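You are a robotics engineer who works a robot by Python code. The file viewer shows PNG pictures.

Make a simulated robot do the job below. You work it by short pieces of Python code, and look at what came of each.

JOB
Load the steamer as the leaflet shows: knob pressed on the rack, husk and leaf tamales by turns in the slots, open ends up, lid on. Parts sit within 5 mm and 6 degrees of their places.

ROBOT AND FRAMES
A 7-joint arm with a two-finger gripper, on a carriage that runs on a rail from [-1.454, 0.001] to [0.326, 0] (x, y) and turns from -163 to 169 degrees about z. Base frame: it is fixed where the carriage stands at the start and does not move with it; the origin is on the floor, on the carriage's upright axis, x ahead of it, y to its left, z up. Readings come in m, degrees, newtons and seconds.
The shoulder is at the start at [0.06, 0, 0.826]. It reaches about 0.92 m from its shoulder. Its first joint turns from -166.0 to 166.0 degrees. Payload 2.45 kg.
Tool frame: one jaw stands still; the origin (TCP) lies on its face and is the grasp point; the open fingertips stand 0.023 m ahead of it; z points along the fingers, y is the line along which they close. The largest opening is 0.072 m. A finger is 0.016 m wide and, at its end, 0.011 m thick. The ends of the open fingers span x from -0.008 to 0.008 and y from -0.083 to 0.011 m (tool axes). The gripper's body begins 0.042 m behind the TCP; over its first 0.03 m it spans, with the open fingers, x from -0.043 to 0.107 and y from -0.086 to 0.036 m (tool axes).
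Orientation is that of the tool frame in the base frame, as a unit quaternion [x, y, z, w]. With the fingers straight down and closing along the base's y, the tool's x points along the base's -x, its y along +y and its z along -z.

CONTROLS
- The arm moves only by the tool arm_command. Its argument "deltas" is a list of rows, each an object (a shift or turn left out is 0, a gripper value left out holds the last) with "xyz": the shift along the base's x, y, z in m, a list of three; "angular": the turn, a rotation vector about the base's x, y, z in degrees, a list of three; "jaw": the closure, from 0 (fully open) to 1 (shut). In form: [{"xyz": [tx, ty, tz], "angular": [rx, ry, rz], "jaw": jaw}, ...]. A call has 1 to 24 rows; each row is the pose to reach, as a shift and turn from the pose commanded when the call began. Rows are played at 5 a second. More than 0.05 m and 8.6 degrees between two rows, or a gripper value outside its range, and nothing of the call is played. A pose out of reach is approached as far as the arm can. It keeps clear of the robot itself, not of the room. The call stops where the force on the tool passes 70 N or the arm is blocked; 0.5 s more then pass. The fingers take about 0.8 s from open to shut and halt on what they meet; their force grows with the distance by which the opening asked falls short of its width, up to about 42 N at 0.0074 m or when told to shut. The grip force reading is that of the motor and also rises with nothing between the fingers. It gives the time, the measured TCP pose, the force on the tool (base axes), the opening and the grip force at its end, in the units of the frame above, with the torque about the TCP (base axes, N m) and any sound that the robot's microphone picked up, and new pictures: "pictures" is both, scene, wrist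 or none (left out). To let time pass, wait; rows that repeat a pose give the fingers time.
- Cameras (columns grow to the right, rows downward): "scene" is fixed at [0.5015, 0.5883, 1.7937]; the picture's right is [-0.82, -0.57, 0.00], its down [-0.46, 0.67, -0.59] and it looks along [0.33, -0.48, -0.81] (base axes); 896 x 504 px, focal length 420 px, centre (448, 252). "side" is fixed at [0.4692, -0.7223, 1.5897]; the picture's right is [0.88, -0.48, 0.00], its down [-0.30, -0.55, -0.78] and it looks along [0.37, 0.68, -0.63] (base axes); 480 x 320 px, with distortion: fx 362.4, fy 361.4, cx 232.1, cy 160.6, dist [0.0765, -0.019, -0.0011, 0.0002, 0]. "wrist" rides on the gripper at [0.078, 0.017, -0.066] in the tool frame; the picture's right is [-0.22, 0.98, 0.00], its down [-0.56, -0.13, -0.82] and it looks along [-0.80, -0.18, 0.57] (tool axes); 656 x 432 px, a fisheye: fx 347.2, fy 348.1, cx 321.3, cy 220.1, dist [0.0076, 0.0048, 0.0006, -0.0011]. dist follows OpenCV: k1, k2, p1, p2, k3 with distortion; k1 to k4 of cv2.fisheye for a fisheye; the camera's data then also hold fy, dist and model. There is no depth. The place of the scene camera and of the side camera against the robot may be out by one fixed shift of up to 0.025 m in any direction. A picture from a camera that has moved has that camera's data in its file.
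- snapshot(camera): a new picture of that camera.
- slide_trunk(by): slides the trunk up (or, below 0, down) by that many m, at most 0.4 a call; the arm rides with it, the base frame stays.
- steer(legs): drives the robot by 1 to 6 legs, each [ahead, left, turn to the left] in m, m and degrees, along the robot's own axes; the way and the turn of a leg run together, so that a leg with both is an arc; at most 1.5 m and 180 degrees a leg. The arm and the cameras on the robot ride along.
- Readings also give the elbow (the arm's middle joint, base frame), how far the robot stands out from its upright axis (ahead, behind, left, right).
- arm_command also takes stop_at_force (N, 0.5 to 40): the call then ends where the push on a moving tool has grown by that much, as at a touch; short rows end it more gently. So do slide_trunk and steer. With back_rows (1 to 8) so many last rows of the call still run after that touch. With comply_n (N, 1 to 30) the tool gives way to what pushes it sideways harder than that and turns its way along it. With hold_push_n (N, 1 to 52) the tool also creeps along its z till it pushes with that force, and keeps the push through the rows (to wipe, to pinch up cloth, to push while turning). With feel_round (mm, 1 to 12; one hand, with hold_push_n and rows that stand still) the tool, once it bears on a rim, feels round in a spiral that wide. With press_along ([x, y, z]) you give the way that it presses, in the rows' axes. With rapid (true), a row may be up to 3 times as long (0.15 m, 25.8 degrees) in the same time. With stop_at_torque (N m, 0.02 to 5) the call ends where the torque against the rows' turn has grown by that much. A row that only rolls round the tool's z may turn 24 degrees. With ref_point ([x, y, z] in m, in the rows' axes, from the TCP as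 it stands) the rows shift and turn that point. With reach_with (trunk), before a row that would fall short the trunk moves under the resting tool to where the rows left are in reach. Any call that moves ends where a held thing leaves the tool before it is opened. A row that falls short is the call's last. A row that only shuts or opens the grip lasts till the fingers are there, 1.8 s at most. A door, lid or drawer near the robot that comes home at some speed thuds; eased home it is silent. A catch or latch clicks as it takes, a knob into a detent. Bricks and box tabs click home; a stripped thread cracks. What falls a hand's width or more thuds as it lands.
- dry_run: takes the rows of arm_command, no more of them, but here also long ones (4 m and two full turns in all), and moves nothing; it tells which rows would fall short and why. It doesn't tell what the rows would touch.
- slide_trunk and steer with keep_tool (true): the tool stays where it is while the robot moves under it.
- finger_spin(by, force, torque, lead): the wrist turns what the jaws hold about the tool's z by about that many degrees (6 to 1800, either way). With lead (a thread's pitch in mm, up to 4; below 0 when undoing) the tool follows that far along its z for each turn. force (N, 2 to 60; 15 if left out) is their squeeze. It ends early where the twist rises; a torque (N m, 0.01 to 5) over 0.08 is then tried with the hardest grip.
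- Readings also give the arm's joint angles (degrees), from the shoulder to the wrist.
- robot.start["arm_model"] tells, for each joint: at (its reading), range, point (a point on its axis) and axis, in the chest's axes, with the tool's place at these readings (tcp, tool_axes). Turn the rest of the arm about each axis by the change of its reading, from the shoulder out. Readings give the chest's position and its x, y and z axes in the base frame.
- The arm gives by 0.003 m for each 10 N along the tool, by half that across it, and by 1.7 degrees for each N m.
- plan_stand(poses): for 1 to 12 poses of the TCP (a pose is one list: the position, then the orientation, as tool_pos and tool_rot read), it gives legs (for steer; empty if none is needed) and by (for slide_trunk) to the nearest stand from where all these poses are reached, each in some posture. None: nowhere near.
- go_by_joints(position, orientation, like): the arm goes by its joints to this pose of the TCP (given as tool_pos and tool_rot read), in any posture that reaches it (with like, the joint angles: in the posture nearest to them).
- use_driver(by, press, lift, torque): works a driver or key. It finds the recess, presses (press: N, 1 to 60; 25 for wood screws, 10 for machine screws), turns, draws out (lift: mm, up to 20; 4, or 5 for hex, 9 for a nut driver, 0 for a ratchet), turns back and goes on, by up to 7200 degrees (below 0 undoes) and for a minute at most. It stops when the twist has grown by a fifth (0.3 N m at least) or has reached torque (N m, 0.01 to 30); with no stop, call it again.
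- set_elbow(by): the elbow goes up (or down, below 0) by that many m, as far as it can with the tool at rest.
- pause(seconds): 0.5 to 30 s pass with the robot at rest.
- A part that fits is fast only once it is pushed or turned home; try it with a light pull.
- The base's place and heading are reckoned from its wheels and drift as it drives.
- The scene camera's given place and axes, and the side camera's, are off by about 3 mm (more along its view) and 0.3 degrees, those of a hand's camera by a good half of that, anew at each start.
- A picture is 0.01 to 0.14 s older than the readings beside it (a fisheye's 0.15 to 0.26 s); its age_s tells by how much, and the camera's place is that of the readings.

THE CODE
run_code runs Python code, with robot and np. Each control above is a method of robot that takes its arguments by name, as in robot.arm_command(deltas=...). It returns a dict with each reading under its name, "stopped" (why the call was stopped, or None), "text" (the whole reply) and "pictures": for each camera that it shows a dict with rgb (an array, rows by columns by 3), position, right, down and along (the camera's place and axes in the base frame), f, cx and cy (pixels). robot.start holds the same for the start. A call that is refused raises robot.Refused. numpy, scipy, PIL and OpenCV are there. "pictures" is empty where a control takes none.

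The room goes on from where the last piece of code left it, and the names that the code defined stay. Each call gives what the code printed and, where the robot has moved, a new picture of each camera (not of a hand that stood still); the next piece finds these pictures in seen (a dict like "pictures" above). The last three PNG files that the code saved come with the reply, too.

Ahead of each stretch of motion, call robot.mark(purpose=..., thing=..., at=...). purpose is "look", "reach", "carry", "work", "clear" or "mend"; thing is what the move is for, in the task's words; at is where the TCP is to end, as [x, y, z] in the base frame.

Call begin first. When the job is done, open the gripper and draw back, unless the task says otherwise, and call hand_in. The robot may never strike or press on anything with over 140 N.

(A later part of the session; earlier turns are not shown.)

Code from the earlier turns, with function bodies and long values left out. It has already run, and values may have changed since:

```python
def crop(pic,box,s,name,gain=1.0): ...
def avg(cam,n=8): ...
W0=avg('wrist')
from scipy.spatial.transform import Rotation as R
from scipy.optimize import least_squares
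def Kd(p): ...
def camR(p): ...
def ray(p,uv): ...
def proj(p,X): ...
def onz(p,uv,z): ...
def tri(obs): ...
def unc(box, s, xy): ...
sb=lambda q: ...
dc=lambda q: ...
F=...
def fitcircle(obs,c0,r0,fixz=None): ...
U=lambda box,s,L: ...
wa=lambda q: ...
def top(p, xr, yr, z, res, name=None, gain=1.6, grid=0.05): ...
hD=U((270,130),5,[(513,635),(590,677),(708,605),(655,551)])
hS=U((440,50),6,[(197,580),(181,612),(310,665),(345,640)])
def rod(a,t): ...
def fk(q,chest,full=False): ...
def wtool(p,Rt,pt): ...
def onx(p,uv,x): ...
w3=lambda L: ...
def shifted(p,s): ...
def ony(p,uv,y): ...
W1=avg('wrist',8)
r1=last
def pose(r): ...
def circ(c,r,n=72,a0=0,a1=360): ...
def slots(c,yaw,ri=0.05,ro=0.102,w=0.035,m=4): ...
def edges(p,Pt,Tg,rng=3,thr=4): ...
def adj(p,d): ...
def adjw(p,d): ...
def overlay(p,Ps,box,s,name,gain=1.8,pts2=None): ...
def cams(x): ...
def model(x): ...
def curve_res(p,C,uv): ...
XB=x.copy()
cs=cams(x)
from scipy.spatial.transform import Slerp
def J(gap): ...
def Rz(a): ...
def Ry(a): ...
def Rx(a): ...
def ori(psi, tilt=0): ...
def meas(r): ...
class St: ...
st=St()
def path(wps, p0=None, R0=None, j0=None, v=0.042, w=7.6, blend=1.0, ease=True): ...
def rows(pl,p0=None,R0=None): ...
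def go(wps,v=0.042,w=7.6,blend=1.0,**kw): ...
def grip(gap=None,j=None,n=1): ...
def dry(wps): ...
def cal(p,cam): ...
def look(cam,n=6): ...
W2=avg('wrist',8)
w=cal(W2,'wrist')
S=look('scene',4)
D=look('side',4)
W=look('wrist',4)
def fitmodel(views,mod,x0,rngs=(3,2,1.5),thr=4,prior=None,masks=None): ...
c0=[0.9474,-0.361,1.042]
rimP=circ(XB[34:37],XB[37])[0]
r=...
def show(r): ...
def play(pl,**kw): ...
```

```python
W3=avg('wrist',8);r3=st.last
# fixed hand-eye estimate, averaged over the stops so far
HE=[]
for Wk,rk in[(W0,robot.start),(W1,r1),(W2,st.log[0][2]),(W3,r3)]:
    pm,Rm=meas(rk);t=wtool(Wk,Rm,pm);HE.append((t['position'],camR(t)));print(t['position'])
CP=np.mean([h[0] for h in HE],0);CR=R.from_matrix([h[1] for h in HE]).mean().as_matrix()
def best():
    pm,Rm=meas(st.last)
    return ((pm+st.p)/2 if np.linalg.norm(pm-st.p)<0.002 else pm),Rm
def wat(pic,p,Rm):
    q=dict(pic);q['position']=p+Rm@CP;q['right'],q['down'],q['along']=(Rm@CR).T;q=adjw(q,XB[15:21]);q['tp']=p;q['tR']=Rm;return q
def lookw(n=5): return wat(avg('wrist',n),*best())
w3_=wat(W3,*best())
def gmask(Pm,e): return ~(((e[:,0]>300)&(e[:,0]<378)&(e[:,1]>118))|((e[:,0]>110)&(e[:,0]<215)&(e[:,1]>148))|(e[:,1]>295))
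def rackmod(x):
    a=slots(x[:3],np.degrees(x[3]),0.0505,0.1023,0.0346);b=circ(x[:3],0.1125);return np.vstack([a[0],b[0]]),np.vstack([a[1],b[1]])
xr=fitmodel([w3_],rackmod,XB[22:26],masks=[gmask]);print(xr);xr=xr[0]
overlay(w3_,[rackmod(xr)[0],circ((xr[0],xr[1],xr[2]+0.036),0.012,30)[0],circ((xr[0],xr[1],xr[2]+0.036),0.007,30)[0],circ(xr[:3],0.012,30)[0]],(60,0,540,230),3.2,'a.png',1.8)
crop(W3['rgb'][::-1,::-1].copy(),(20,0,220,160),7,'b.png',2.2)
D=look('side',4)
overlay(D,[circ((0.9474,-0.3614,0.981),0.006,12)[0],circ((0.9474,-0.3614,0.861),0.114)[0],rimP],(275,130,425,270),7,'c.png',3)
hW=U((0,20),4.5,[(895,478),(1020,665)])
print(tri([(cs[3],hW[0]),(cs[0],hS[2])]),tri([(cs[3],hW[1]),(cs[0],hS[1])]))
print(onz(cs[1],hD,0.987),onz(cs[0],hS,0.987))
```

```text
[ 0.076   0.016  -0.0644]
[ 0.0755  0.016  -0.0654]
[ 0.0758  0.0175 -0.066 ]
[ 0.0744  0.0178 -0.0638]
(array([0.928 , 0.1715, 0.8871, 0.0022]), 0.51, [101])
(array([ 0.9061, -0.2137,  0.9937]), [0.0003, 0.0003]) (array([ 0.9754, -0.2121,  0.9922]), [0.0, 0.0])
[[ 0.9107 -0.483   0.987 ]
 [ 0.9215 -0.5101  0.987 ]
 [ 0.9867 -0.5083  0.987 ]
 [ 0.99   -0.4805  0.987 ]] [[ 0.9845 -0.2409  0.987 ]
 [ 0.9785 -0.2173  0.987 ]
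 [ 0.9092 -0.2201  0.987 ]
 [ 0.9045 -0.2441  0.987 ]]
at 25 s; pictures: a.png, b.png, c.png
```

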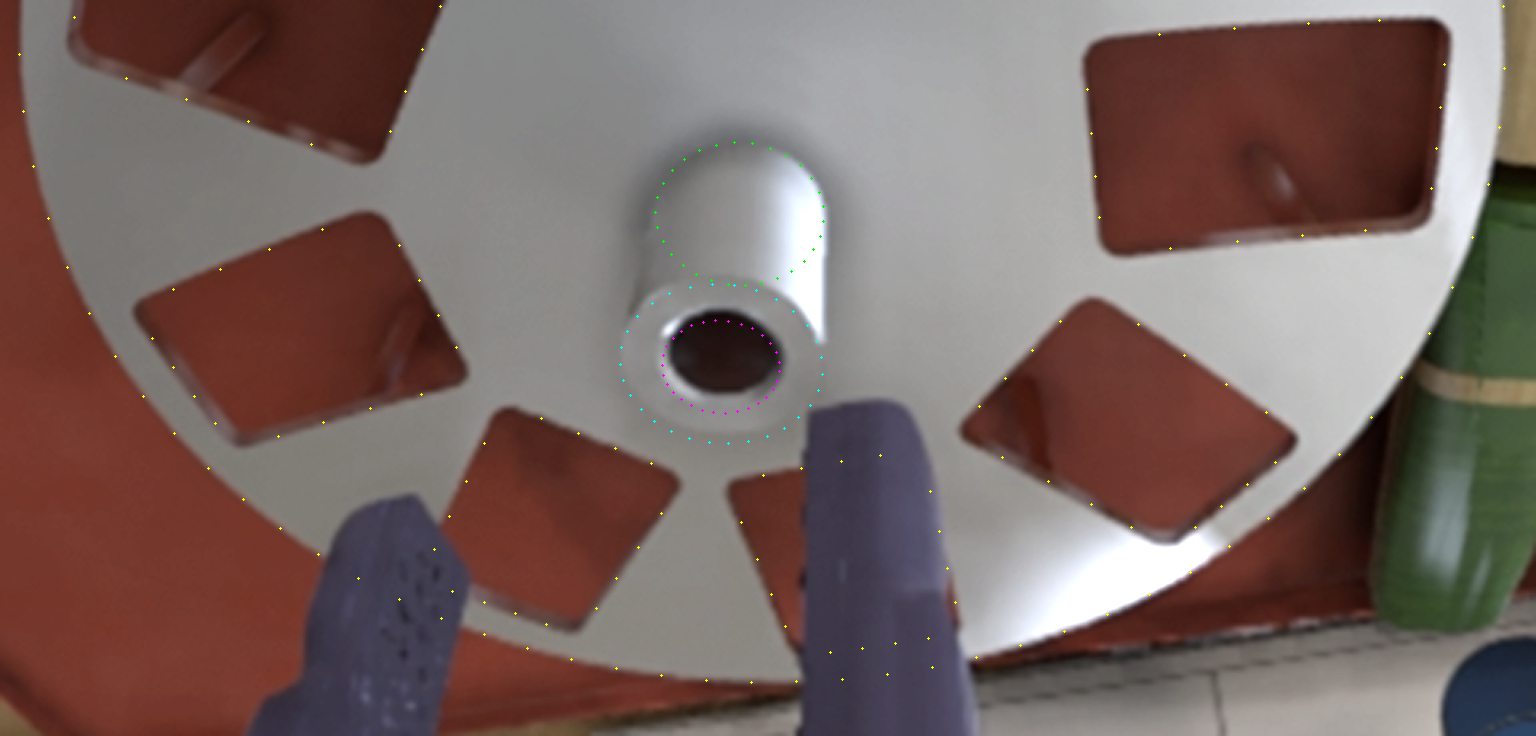

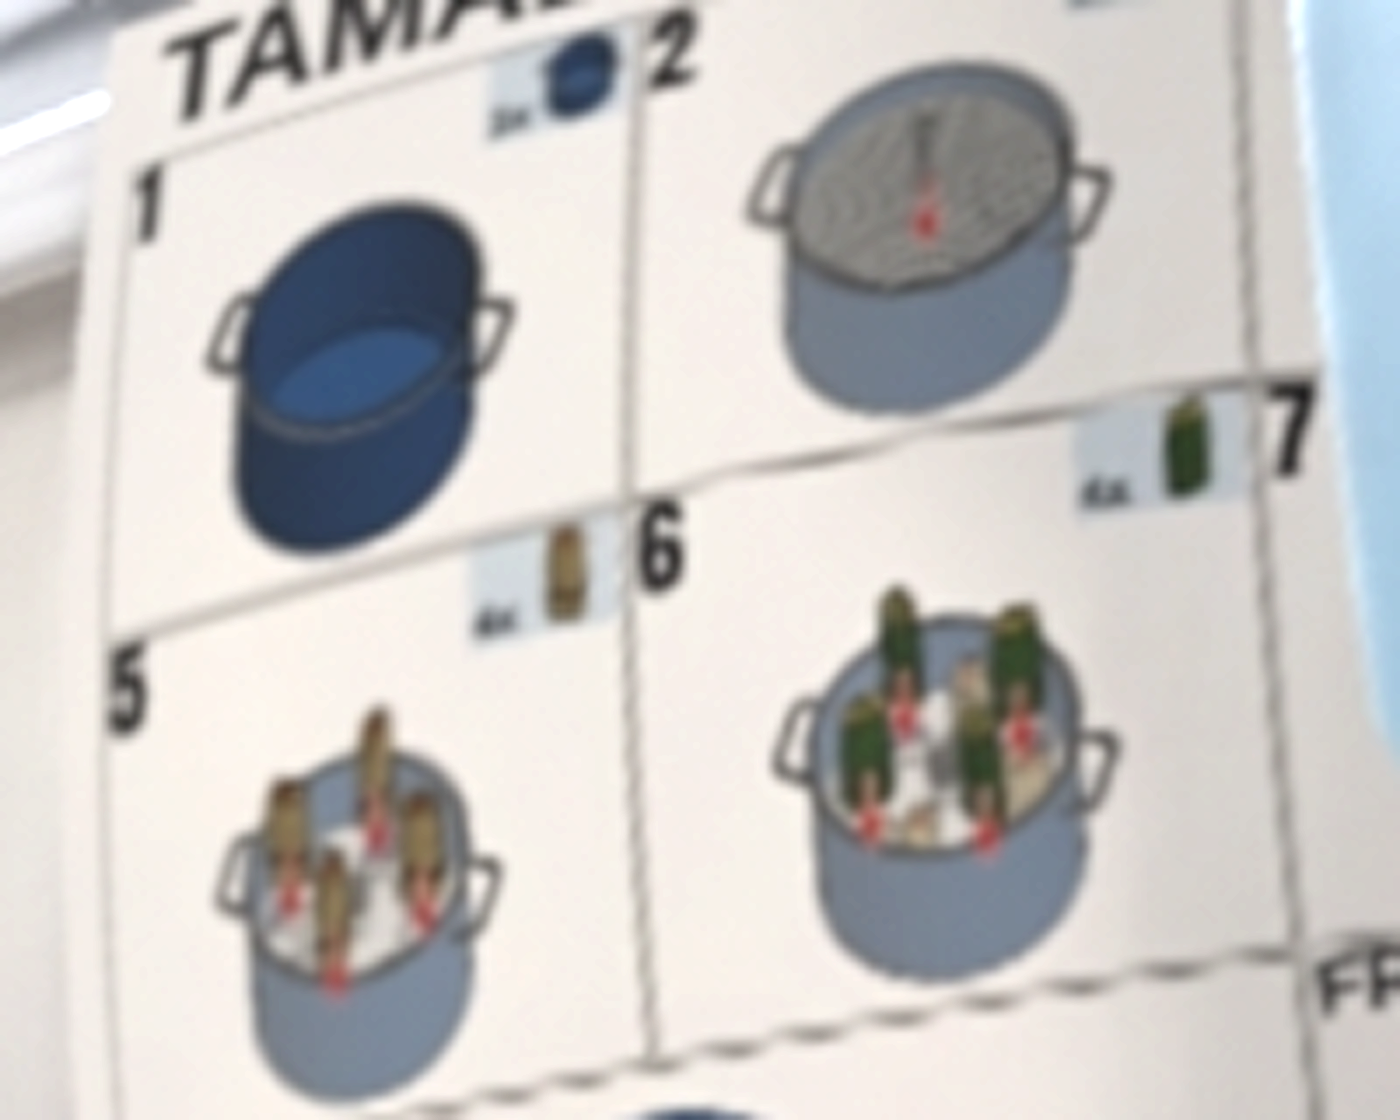

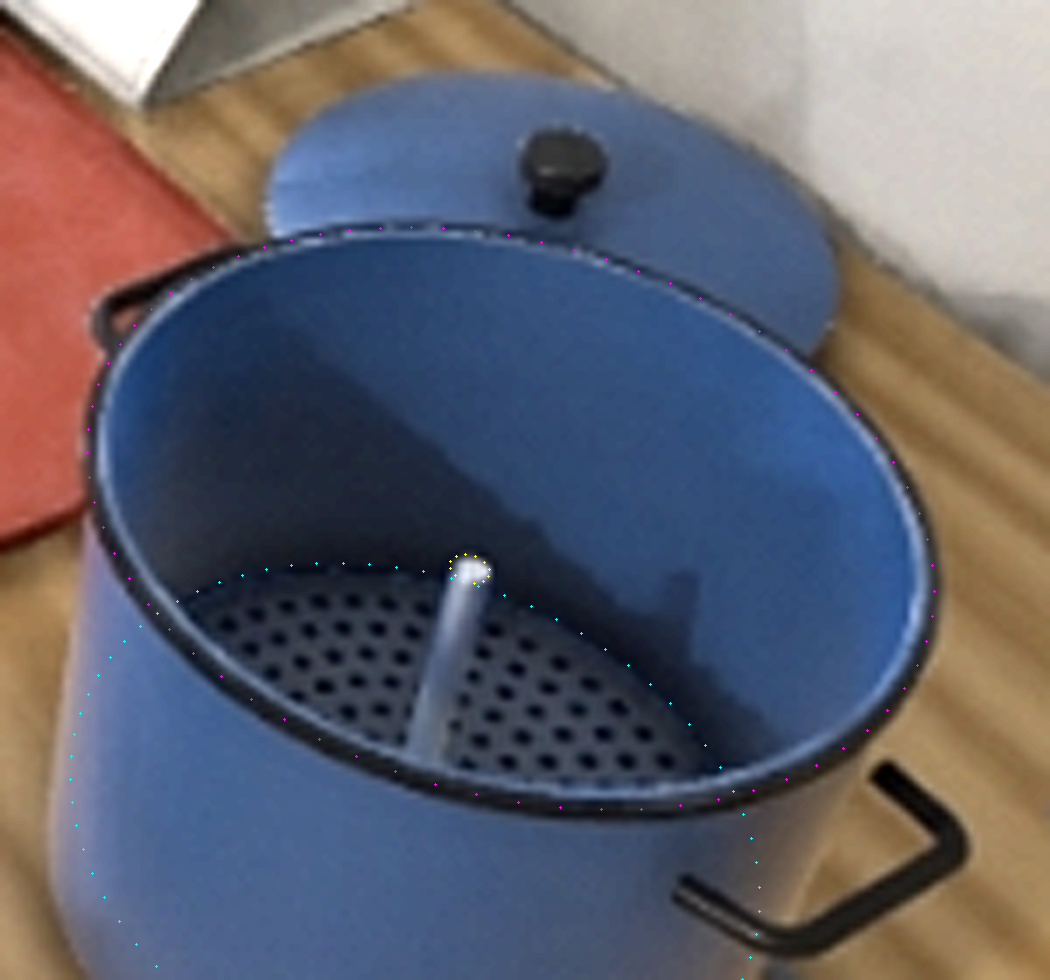

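```python
go([((0.9277,0.1839,0.924),None,J(0.04),0.5)],blend=0.6)
r=grip(j=1.0)
if 0.019<r['finger_gap']<0.027:
    robot.mark(purpose="carry",thing="slotted rack",at=[0.948,-0.347,0.958])
    go([((0.9277,0.182,1.00),None,None,0.7),((0.932,0.08,1.15),None,None),((0.9482,-0.3472,1.155),ori(91.7),None),((0.9482,-0.3472,1.135),None,None,0.5)])
W4=lookw();S=look('scene',4);D=look('side',4)
def tiltmod(base):
    def f(x):
        Pm,Tm=base(np.r_[0,0,0,x[5]]);M=R.from_rotvec([x[3],x[4],0]).as_matrix();return Pm@M.T+x[:3],Tm@M.T
    return f
def gm2(Pm,e): return ~(((e[:,0]>170)&(e[:,0]<378)&(e[:,1]>118))|(e[:,1]>295))
xx=np.r_[st.p+[0,-0.012,-0.037],0,0,0.03]
a=fitmodel([W4],tiltmod(rackmod),xx,masks=[gm2]);print(a,a[0][:3]-W4['tp'])
b=fitmodel([S,D],tiltmod(rackmod),xx,rngs=(2,1.5,1));print(b)
overlay(W4,[tiltmod(rackmod)(a[0])[0]],(0,0,656,320),2.3,'a.png',1.8)
Wp=wat(W,np.array([0.9472,-0.3548,1.1554]),meas(st.log[3][2])[1])
c=fitmodel([Wp],lambda x:circ(x[:3],0.114,180),[0.947,-0.361,1.042],masks=[gm2]);print(c,c[0]-Wp['tp'])
```

```text
t 26.6 stop None pos [0.9289 0.184  0.9461] err mm [ 1.2  0.1 22.1] rot err [ 0.33 -0.65  0.05] F [-3.1, -0.5, 49.9]  T [0.01, 0.19, 0.0] gap 0.0391 0.1 q [-19.2, 47.3, -0.9, 88.6, -12.2, 50.6, 4.4] chest 1.0867
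t 27.5 stop None pos [0.9301 0.1836 0.9474] err mm [ 2.4 -0.3 23.4] rot err [ 0.02 -0.69  0.1 ] F [1.3, -1.6, 47.8] [-2.17, -2.23, 49.69] T [-0.11, 0.27, -0.02] gap 0.0 36.0 q [-19.4, 47.3, -1.1, 88.6, -12.4, 50.6, 4.5] chest 1.0866
(array([ 0.9302,  0.1736,  0.8896, -0.0035,  0.0029,  0.0071]), 0.4, [87]) [ 0.0001 -0.01   -0.0577]
(array([0.929 , 0.1755, 0.8903, 0.0024, 0.0043, 0.0009]), 0.3, [81, 87])
(array([ 0.9477, -0.3628,  1.0411]), 0.1, [62]) [ 0.0005 -0.008  -0.1143]
at 28 s; pictures: scene, wrist, side, a.png
```

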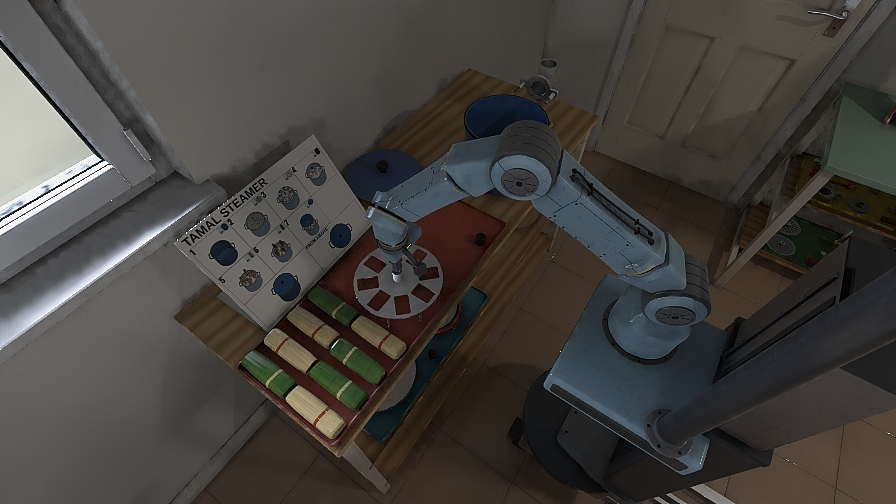

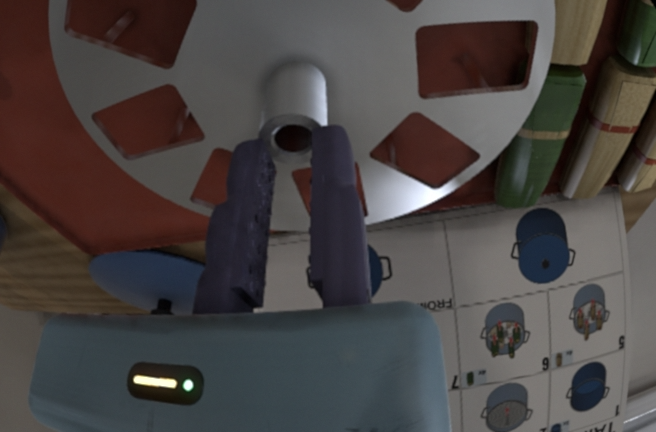

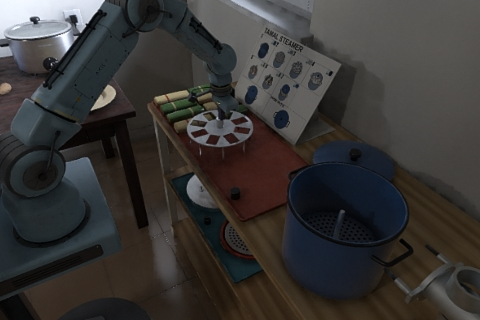

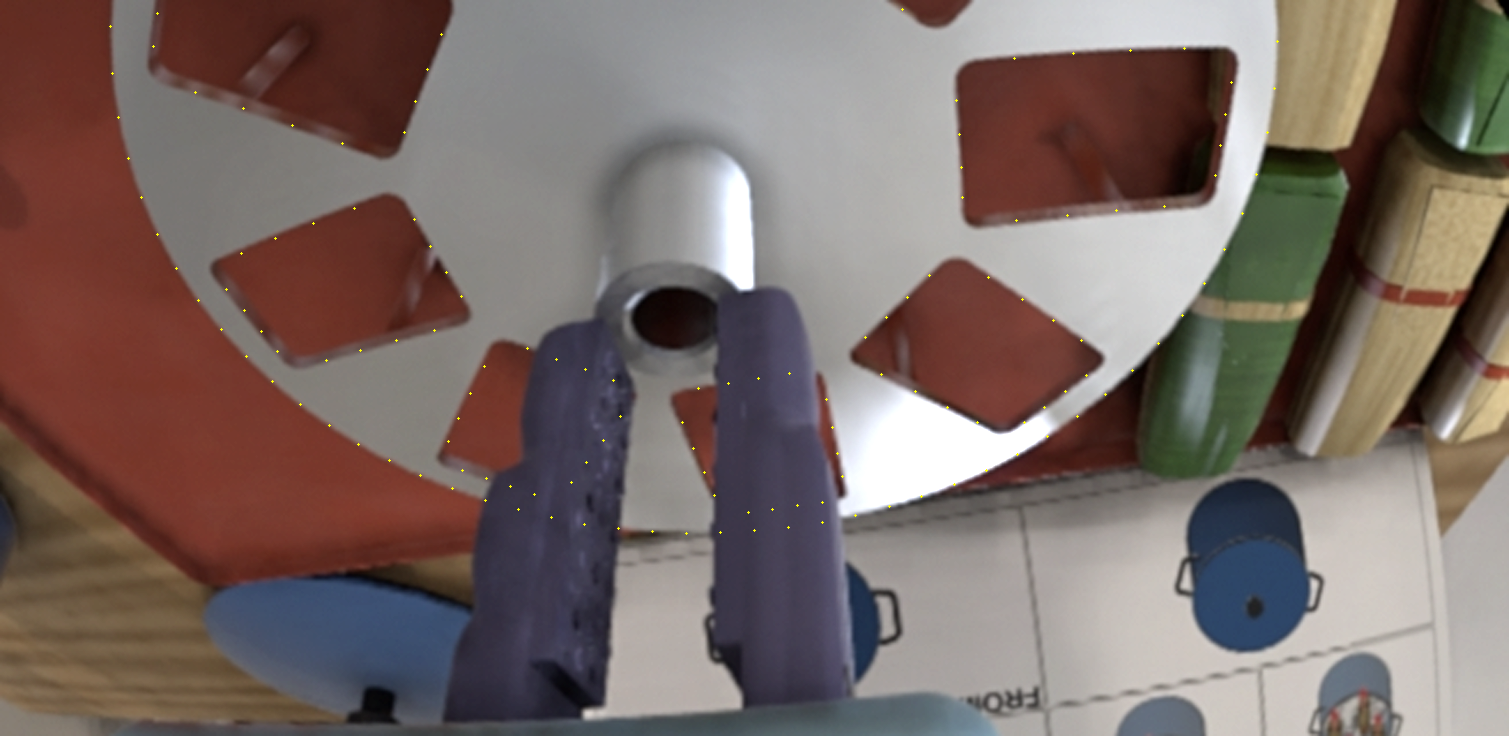

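```python
robot.mark(purpose="mend",thing="slotted rack",at=[0.928,0.184,0.958])
play([(st.p+[0,0,0.022],st.R,J(0.02)),(st.p+[0,0,0.032],st.R,J(0.045)),(st.p+[0,0,0.034],st.R,J(0.045))])
W4=lookw();S=look('scene',4);D=look('side',4)
top(S,(0.78,1.08),(0.03,0.39),0.89,0.0004,'a.png')
```

```text
t 28.6 stop None pos [0.9276 0.1843 0.9584] err mm [-0.1  0.4  0.4] rot err [ 0.11 -0.1   0.11] F [0.7, -1.0, 0.0]  T [0.01, 0.0, 0.0] gap 0.0445 0.0 q [-19.3, 45.9, -1.0, 88.8, -12.8, 52.7, 3.8] chest 1.086
at 29 s; pictures: scene, wrist, side, a.png
```

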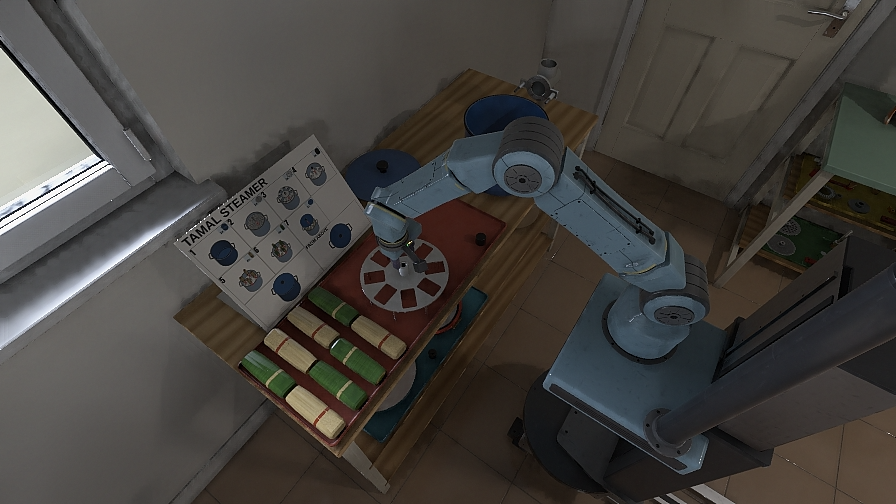

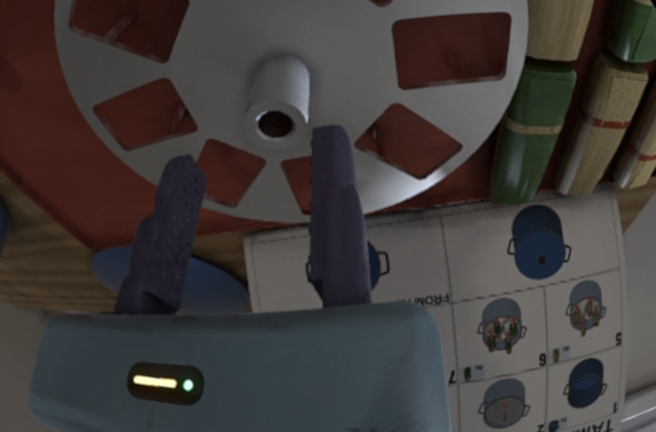

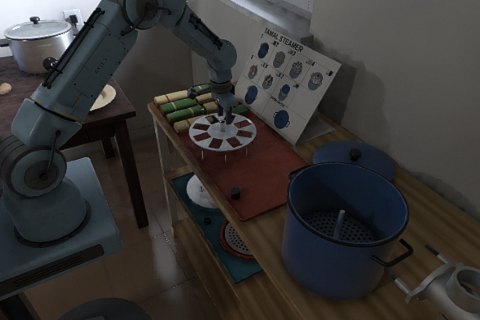

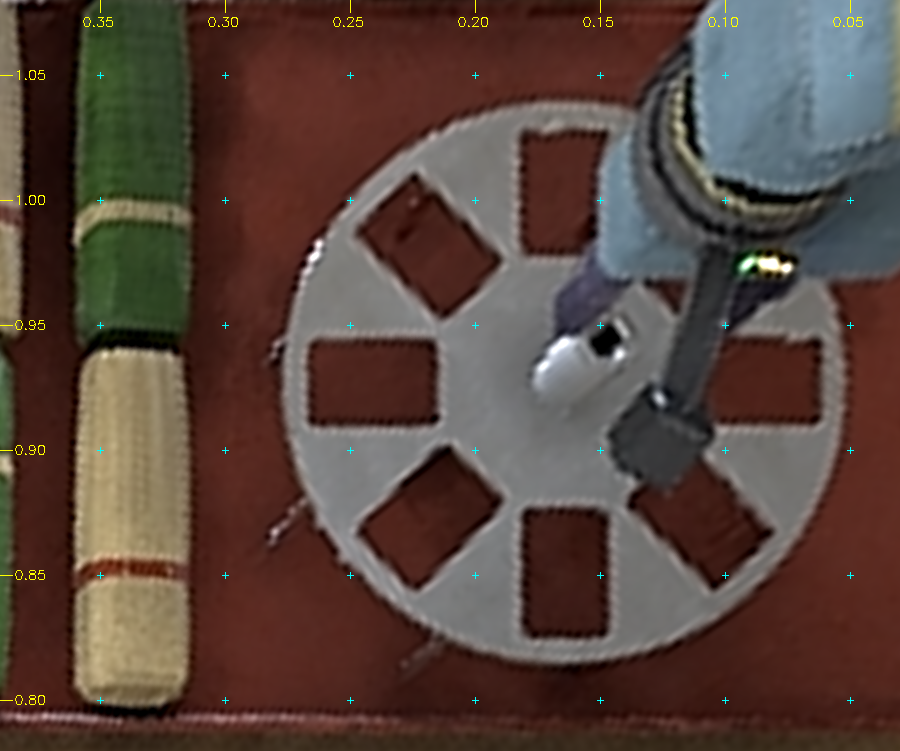

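```python
xr=fitmodel([W4],rackmod,[0.9275,0.166,0.888,0],masks=[gmask]);print(xr);xr=xr[0]
FACE=0.0025
def ok(r,f=6):
    if r['stopped'] or np.linalg.norm(r['wrist_force'])>f: raise RuntimeError('unexpected contact')
    return r
yy=xr[1]+0.012+FACE
robot.mark(purpose="reach",thing="slotted rack",at=[float(xr[0]),float(yy),0.924])
ok(go([((xr[0],yy+0.004,0.936),None,J(0.044),0.35),((xr[0],yy+0.0005,0.924),None,J(0.038),0.25)],blend=0.4))
r=grip(j=1.0)
assert 0.019<r['finger_gap']<0.027
robot.mark(purpose="carry",thing="slotted rack",at=[0.948,-0.347,0.958])
go([((xr[0],yy,1.00),None,None,0.7),((0.932,0.08,1.15),None,None),((0.9482,-0.3472,1.155),ori(91.7-np.degrees(xr[3])),None),((0.9482,-0.3472,1.135),None,None,0.5)])
W4=lookw();S=look('scene',4);D=look('side',4)
xx=np.r_[st.p+[0,-0.014,-0.036],0,0,0.03]
a=fitmodel([W4],tiltmod(rackmod),xx,masks=[gm2]);print(a,a[0][:3]-W4['tp'])
b=fitmodel([S,D],tiltmod(rackmod),xx,rngs=(2,1.5,1));print(b)
overlay(W4,[tiltmod(rackmod)(a[0])[0]],(0,0,656,320),2.3,'a.png',1.8)
```

```text
(array([0.9284, 0.1668, 0.8899, 0.0081]), 0.49, [101])
t 29.6 stop None pos [0.9281 0.1824 0.9249] err mm [-0.2  0.5  0.9] rot err [ 0.12 -0.04  0.19] F [0.4, -0.1, -0.6]  T [0.02, -0.05, 0.05] gap 0.0377 0.0 q [-19.0, 49.0, -0.8, 89.4, -11.6, 48.3, 4.8] chest 1.0861
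t 30.4 stop None pos [0.9278 0.1822 0.9247] err mm [-0.6  0.3  0.7] rot err [0.1  0.01 0.19] F [0.2, 0.1, -0.5] [-0.06, 0.05, 0.47] T [0.0, 0.0, 0.0] gap 0.0232 41.7 q [-19.0, 49.0, -0.8, 89.5, -11.6, 48.3, 4.8] chest 1.0861
t 35.1 stop None pos [ 0.949  -0.3471  1.1348] err mm [ 0.8  0.1 -0.2] rot err [ 0.   -0.21  0.06] F [0.1, 0.3, -2.2]  T [0.03, 0.01, 0.02] gap 0.0232 41.7 q [29.6, 50.5, -5.3, 46.0, -26.8, 100.5, -65.8] chest 1.0861
(array([ 0.9487, -0.361 ,  1.1001, -0.0061, -0.0088,  0.0247]), 0.72, [84]) [ 0.0001 -0.0139 -0.0348]
(array([ 0.9464, -0.3629,  1.1007, -0.0028, -0.0027,  0.0226]), 0.16, [163, 173])
at 35 s; pictures: scene, wrist, side, a.png
```

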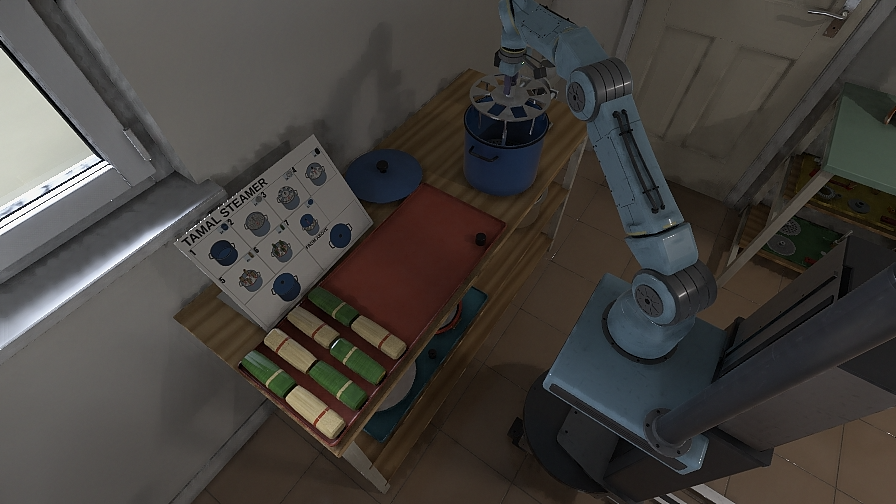

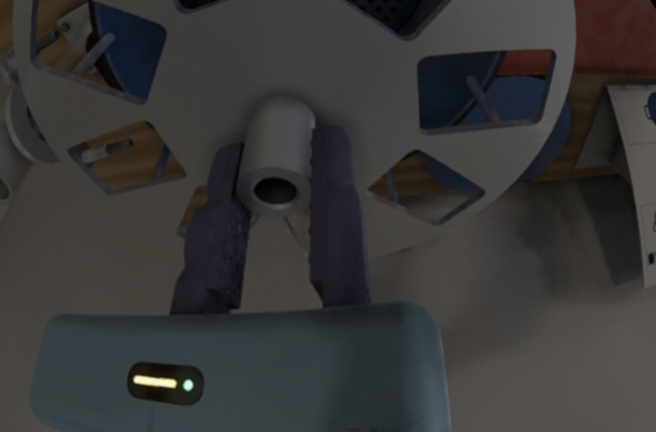

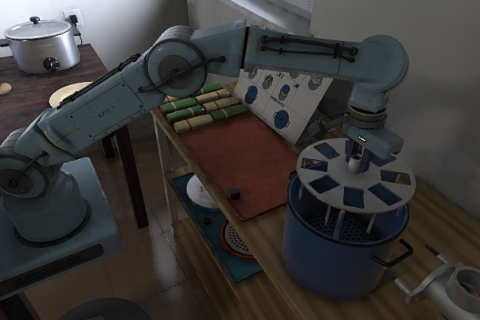

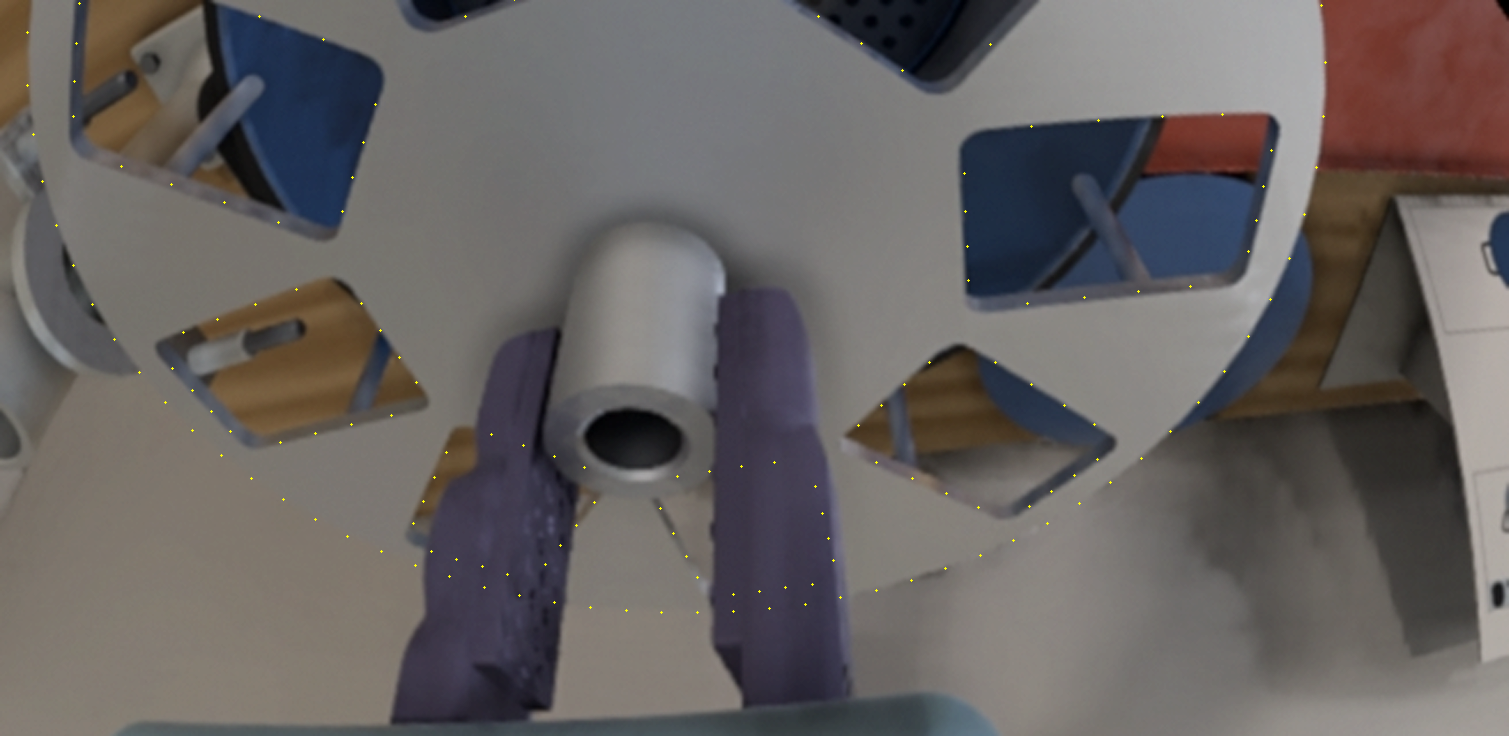

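```python
c=b[0][:3]
ax=np.array([c+[0,0,-d] for d in np.arange(0,0.066,0.005)])
overlay(D,[ax],(285,125,425,260),7,'a.png',2.6)
overlay(S,[ax],(455,60,565,160),9,'b.png',2.6)
```

```text
at 35 s; pictures: a.png, b.png
```

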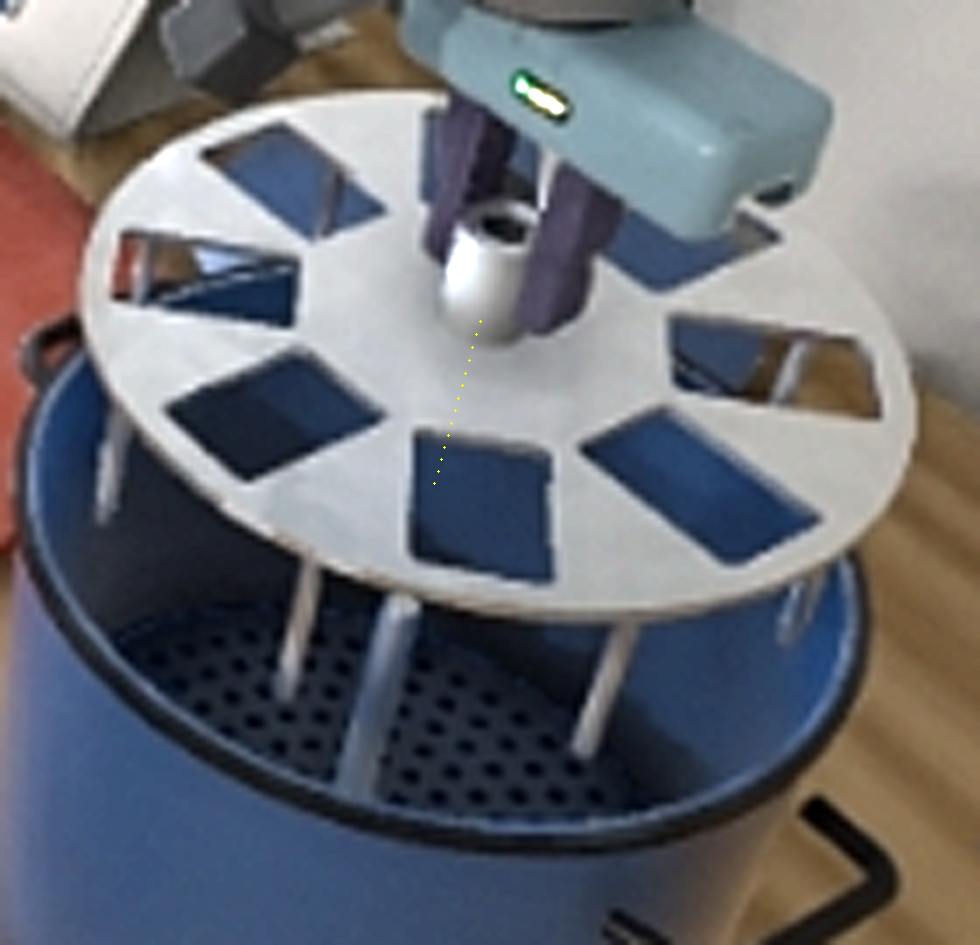

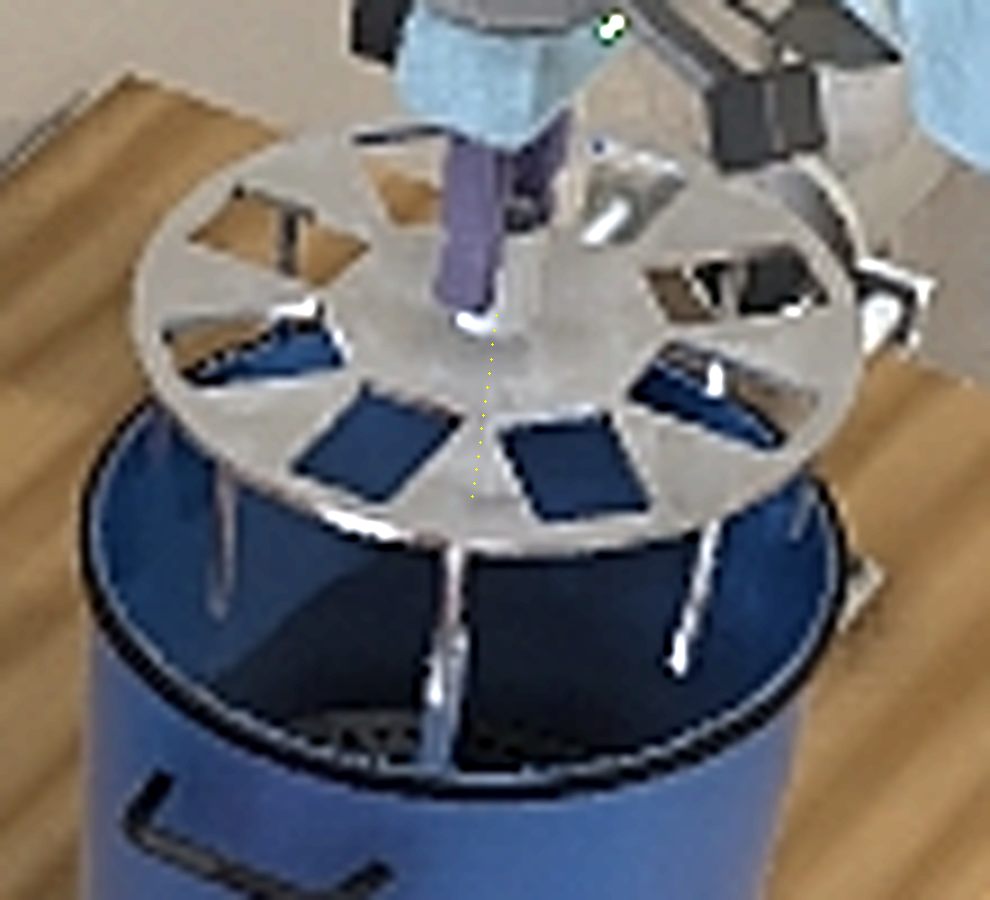

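```python
ok(go([((0.9493,-0.3465,1.06),Rz(0.3)@st.R,None,0.7)],blend=0.7))
r=play([(st.p+[0,0,-0.005*i],st.R,st.jaw) for i in range(1,23)],stop_at_force=6.0)
```

```text
t 36.2 stop None pos [ 0.951  -0.3448  1.0589] err mm [ 1.7  1.7 -1.1] rot err [ 0.06 -0.21 -0.28] F [-0.6, 0.4, -2.5]  T [-0.01, -0.03, 0.02] gap 0.0232 41.5 q [29.6, 52.3, -4.0, 55.8, -21.3, 85.3, -59.2] chest 1.0861
t 41.1 stop stopped in row 22: the force on the tool changed by as much as was asked; the commanded pose now lies on the row's line, as far along as the tool got pos [ 0.9502 -0.3452  0.9594] err mm [0.9 1.3 0. ] rot err [ 0.07 -0.06 -0.25] F [-0.2, -0.3, -2.3]  T [0.0, -0.03, 0.04] gap 0.0232 42.2 q [30.0, 57.9, -2.9, 62.0, -16.5, 70.7, -53.9] chest 1.086
at 41 s; pictures: scene, wrist, side
```

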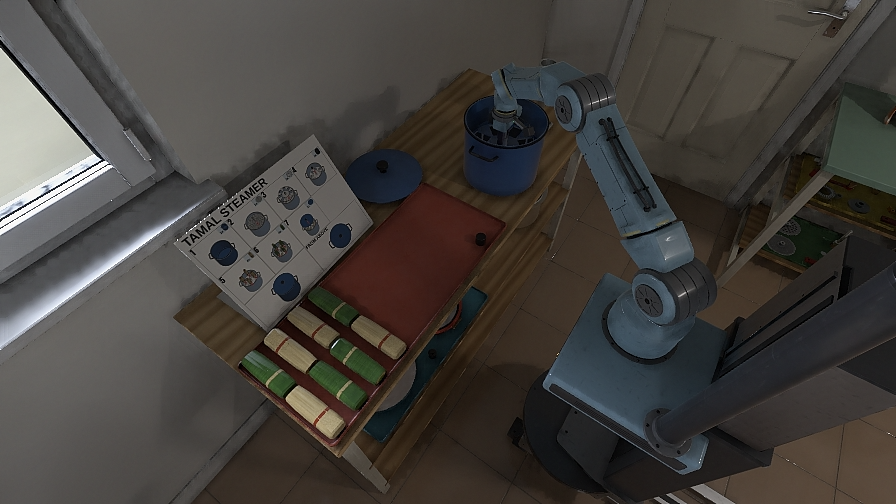

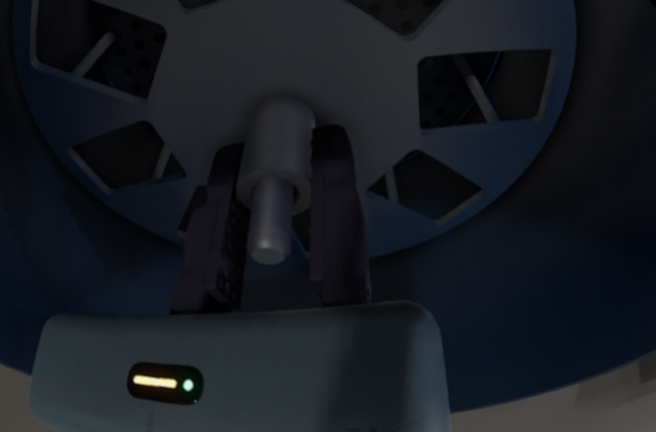

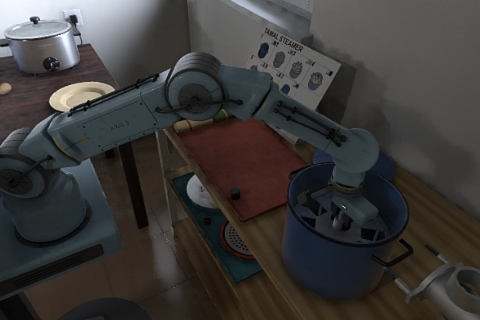

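```python
p_rack=st.p.copy();pm_rack=meas(st.last)[0];Wrk=lookw()
K0=tri([(cs[0],F['knob_top'][0]),(cs[1],F['knob_top'][1])])[0];print(K0)
robot.mark(purpose="clear",thing="slotted rack",at=[0.949,-0.343,1.08])
grip(0.042)
robot.mark(purpose="reach",thing="knob",at=[float(K0[0]),float(K0[1]+0.017),0.855])
go([(st.p+[0,0.003,0.004],None,None,0.2),((0.949,-0.342,1.085),None,J(0.046)),((0.86,-0.11,1.085),ori(90),J(0.05)),((K0[0]+0.001,K0[1]+0.022,0.99),None,None),((K0[0]+0.001,K0[1]+0.022,0.886),None,None,0.7)],blend=0.8)
W5=lookw()
overlay(W5,[circ(K0,0.014,30)[0],circ((K0[0],K0[1],0.8265),0.014,30)[0]],(180,20,380,200),6,'a.png',2.2)
```

```text
[ 0.8422 -0.0714  0.8502]
t 41.7 stop None pos [ 0.9503 -0.3454  0.9598] err mm [1.  1.1 0.4] rot err [ 0.04 -0.28  0.29] F [0.7, -0.1, 0.0] [-0.39, 0.43, -0.58] T [0.03, 0.04, 0.0] gap 0.0424 0.1 q [30.1, 57.9, -2.8, 61.9, -16.6, 70.7, -54.4] chest 1.0861
t 45.8 stop None pos [ 0.8444 -0.0477  0.8868] err mm [1.2 1.6 0.8] rot err [-0.02  0.16  0.16] F [-0.1, 0.0, -0.5]  T [0.02, 0.0, 0.0] gap 0.0481 0.1 q [4.9, 43.4, -1.3, 114.5, -4.3, 25.7, -14.6] chest 1.0861
at 46 s; pictures: scene, wrist, side, a.png
```

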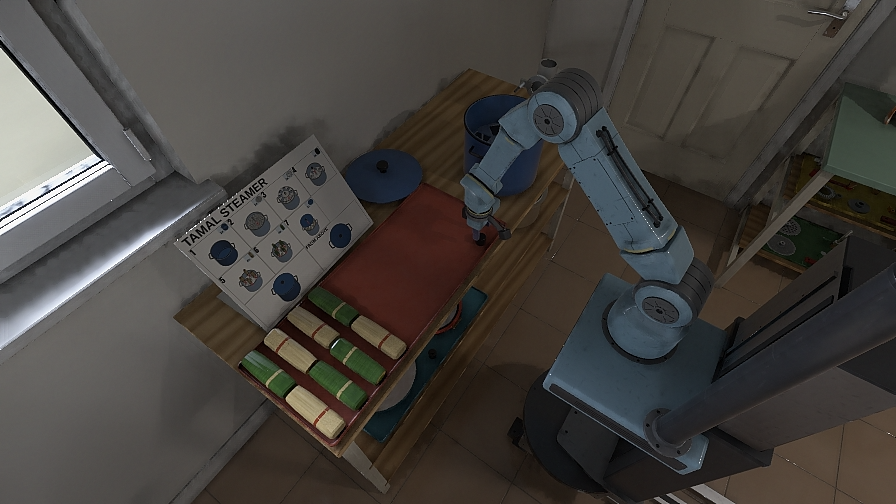

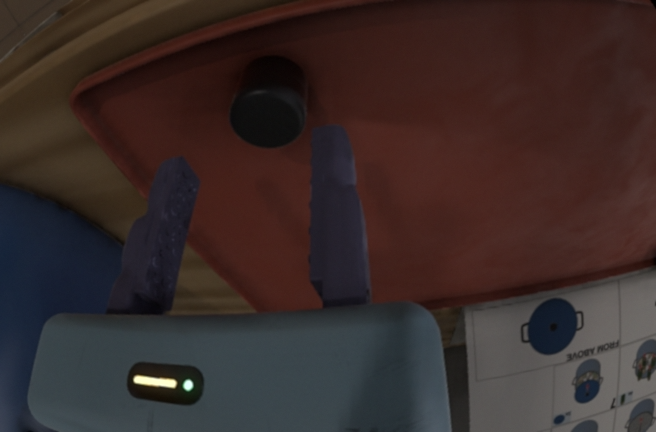

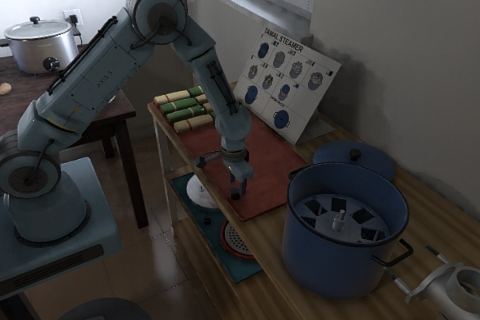

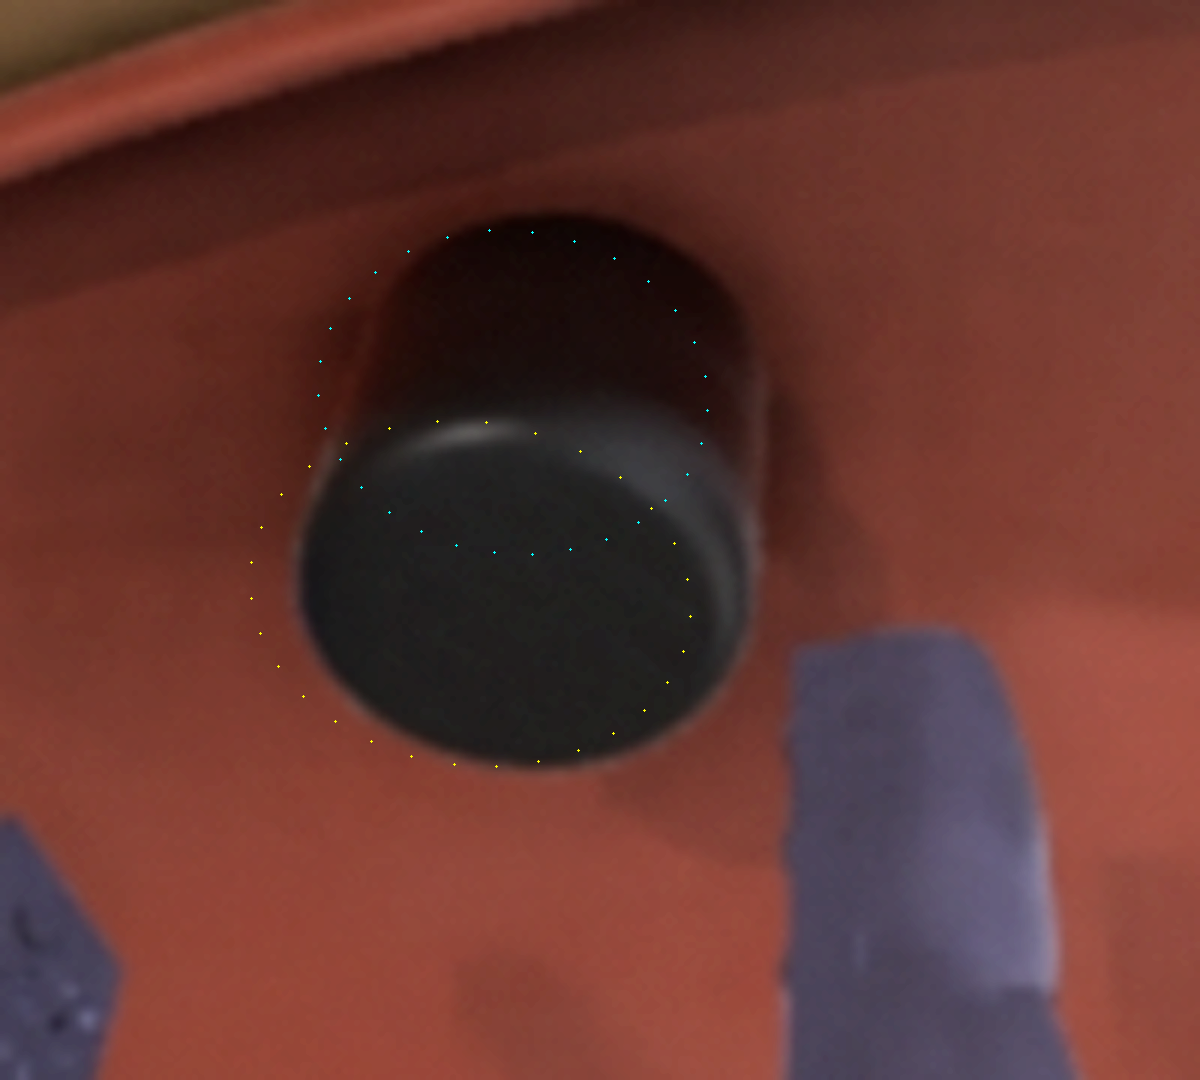

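```python
st.p=st.p+np.array([0.0011,0.0013,0.0005])
_play=play
def play(pl,**kw):
    r=_play(pl,**kw)
    pm,Rm=meas(r)
    if np.linalg.norm(r['wrist_force'])<4 and np.linalg.norm(pm-st.p)<0.004: st.p=st.p+0.3*(pm-st.p)
    return r
W5=wat(W5,*best())
def knobmod(x):
    a=circ((x[0],x[1],x[2]),x[3],30,-80,80);b=circ((x[0],x[1],x[2]-x[4]),x[3],30,110,250)
    return np.vstack([a[0],b[0]]),np.vstack([a[1],b[1]])
k=fitmodel([W5],lambda x:knobmod([x[0],x[1],x[2],x[3],x[2]-0.827]),[0.842,-0.068,0.85,0.0147],thr=1.5);print(k);k=k[0]
KR=k[3];KH=k[2]-0.827
assert abs(k[0]-0.842)<0.004 and abs(k[1]+0.068)<0.003
yy=k[1]+KR+FACE
ok(go([((k[0],yy+0.004,0.866),None,None,0.35),((k[0],yy+0.0005,0.856),None,J(0.043),0.25)],blend=0.4))
r=grip(j=1.0)
assert 0.025<r['finger_gap']<0.033
robot.mark(purpose="carry",thing="knob",at=[0.950,-0.342,1.02])
go([((k[0]+0.003,yy-0.01,0.97),None,None,0.9),((0.875,-0.14,1.085),None,None),((0.950,-0.342,1.085),None,None),((0.950,-0.342,1.022),None,None,0.6)])
W6=lookw(8);S=look('scene',4);D=look('side',4)
kk=[st.p[0],st.p[1]-KR-FACE,st.p[2]-0.856+k[2],KR,KH]
overlay(W6,[knobmod(kk)[0],circ((0.9504,-0.3592,0.981),0.0045,20)[0],circ((0.9504,-0.3592,0.959),0.012,30)[0]],(180,0,400,240),5,'a.png',3.5)
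```

```text
(array([ 0.8412, -0.0674,  0.8525,  0.0137]), 0.19, [60])
t 47.0 stop None pos [ 0.8412 -0.0508  0.8564] err mm [ 0.  -0.1  0.4] rot err [-0.03  0.18  0.2 ] F [0.4, -0.6, 0.0]  T [0.01, 0.02, -0.02] gap 0.0431 0.0 q [5.5, 47.2, -1.0, 114.7, -3.2, 21.1, -13.8] chest 1.0861
t 47.8 stop None pos [ 0.8416 -0.0509  0.8561] err mm [ 0.4 -0.3  0. ] rot err [-0.06  0.13  0.12] F [-0.4, 0.2, 0.0] [0.0, -0.13, 0.02] T [0.02, 0.02, -0.03] gap 0.0289 41.6 q [5.5, 47.3, -1.1, 114.6, -3.2, 21.1, -13.7] chest 1.0861
t 51.5 stop None pos [ 0.9501 -0.343   1.0211] err mm [ 0.1 -1.  -0.9] rot err [-0.06  0.14  0.28] F [0.6, -0.5, -0.7]  T [-0.02, 0.0, 0.03] gap 0.0283 41.8 q [29.8, 53.8, -2.8, 59.4, -20.2, 79.1, -55.1] chest 1.0861
at 52 s; pictures: scene, wrist, side, a.png
```

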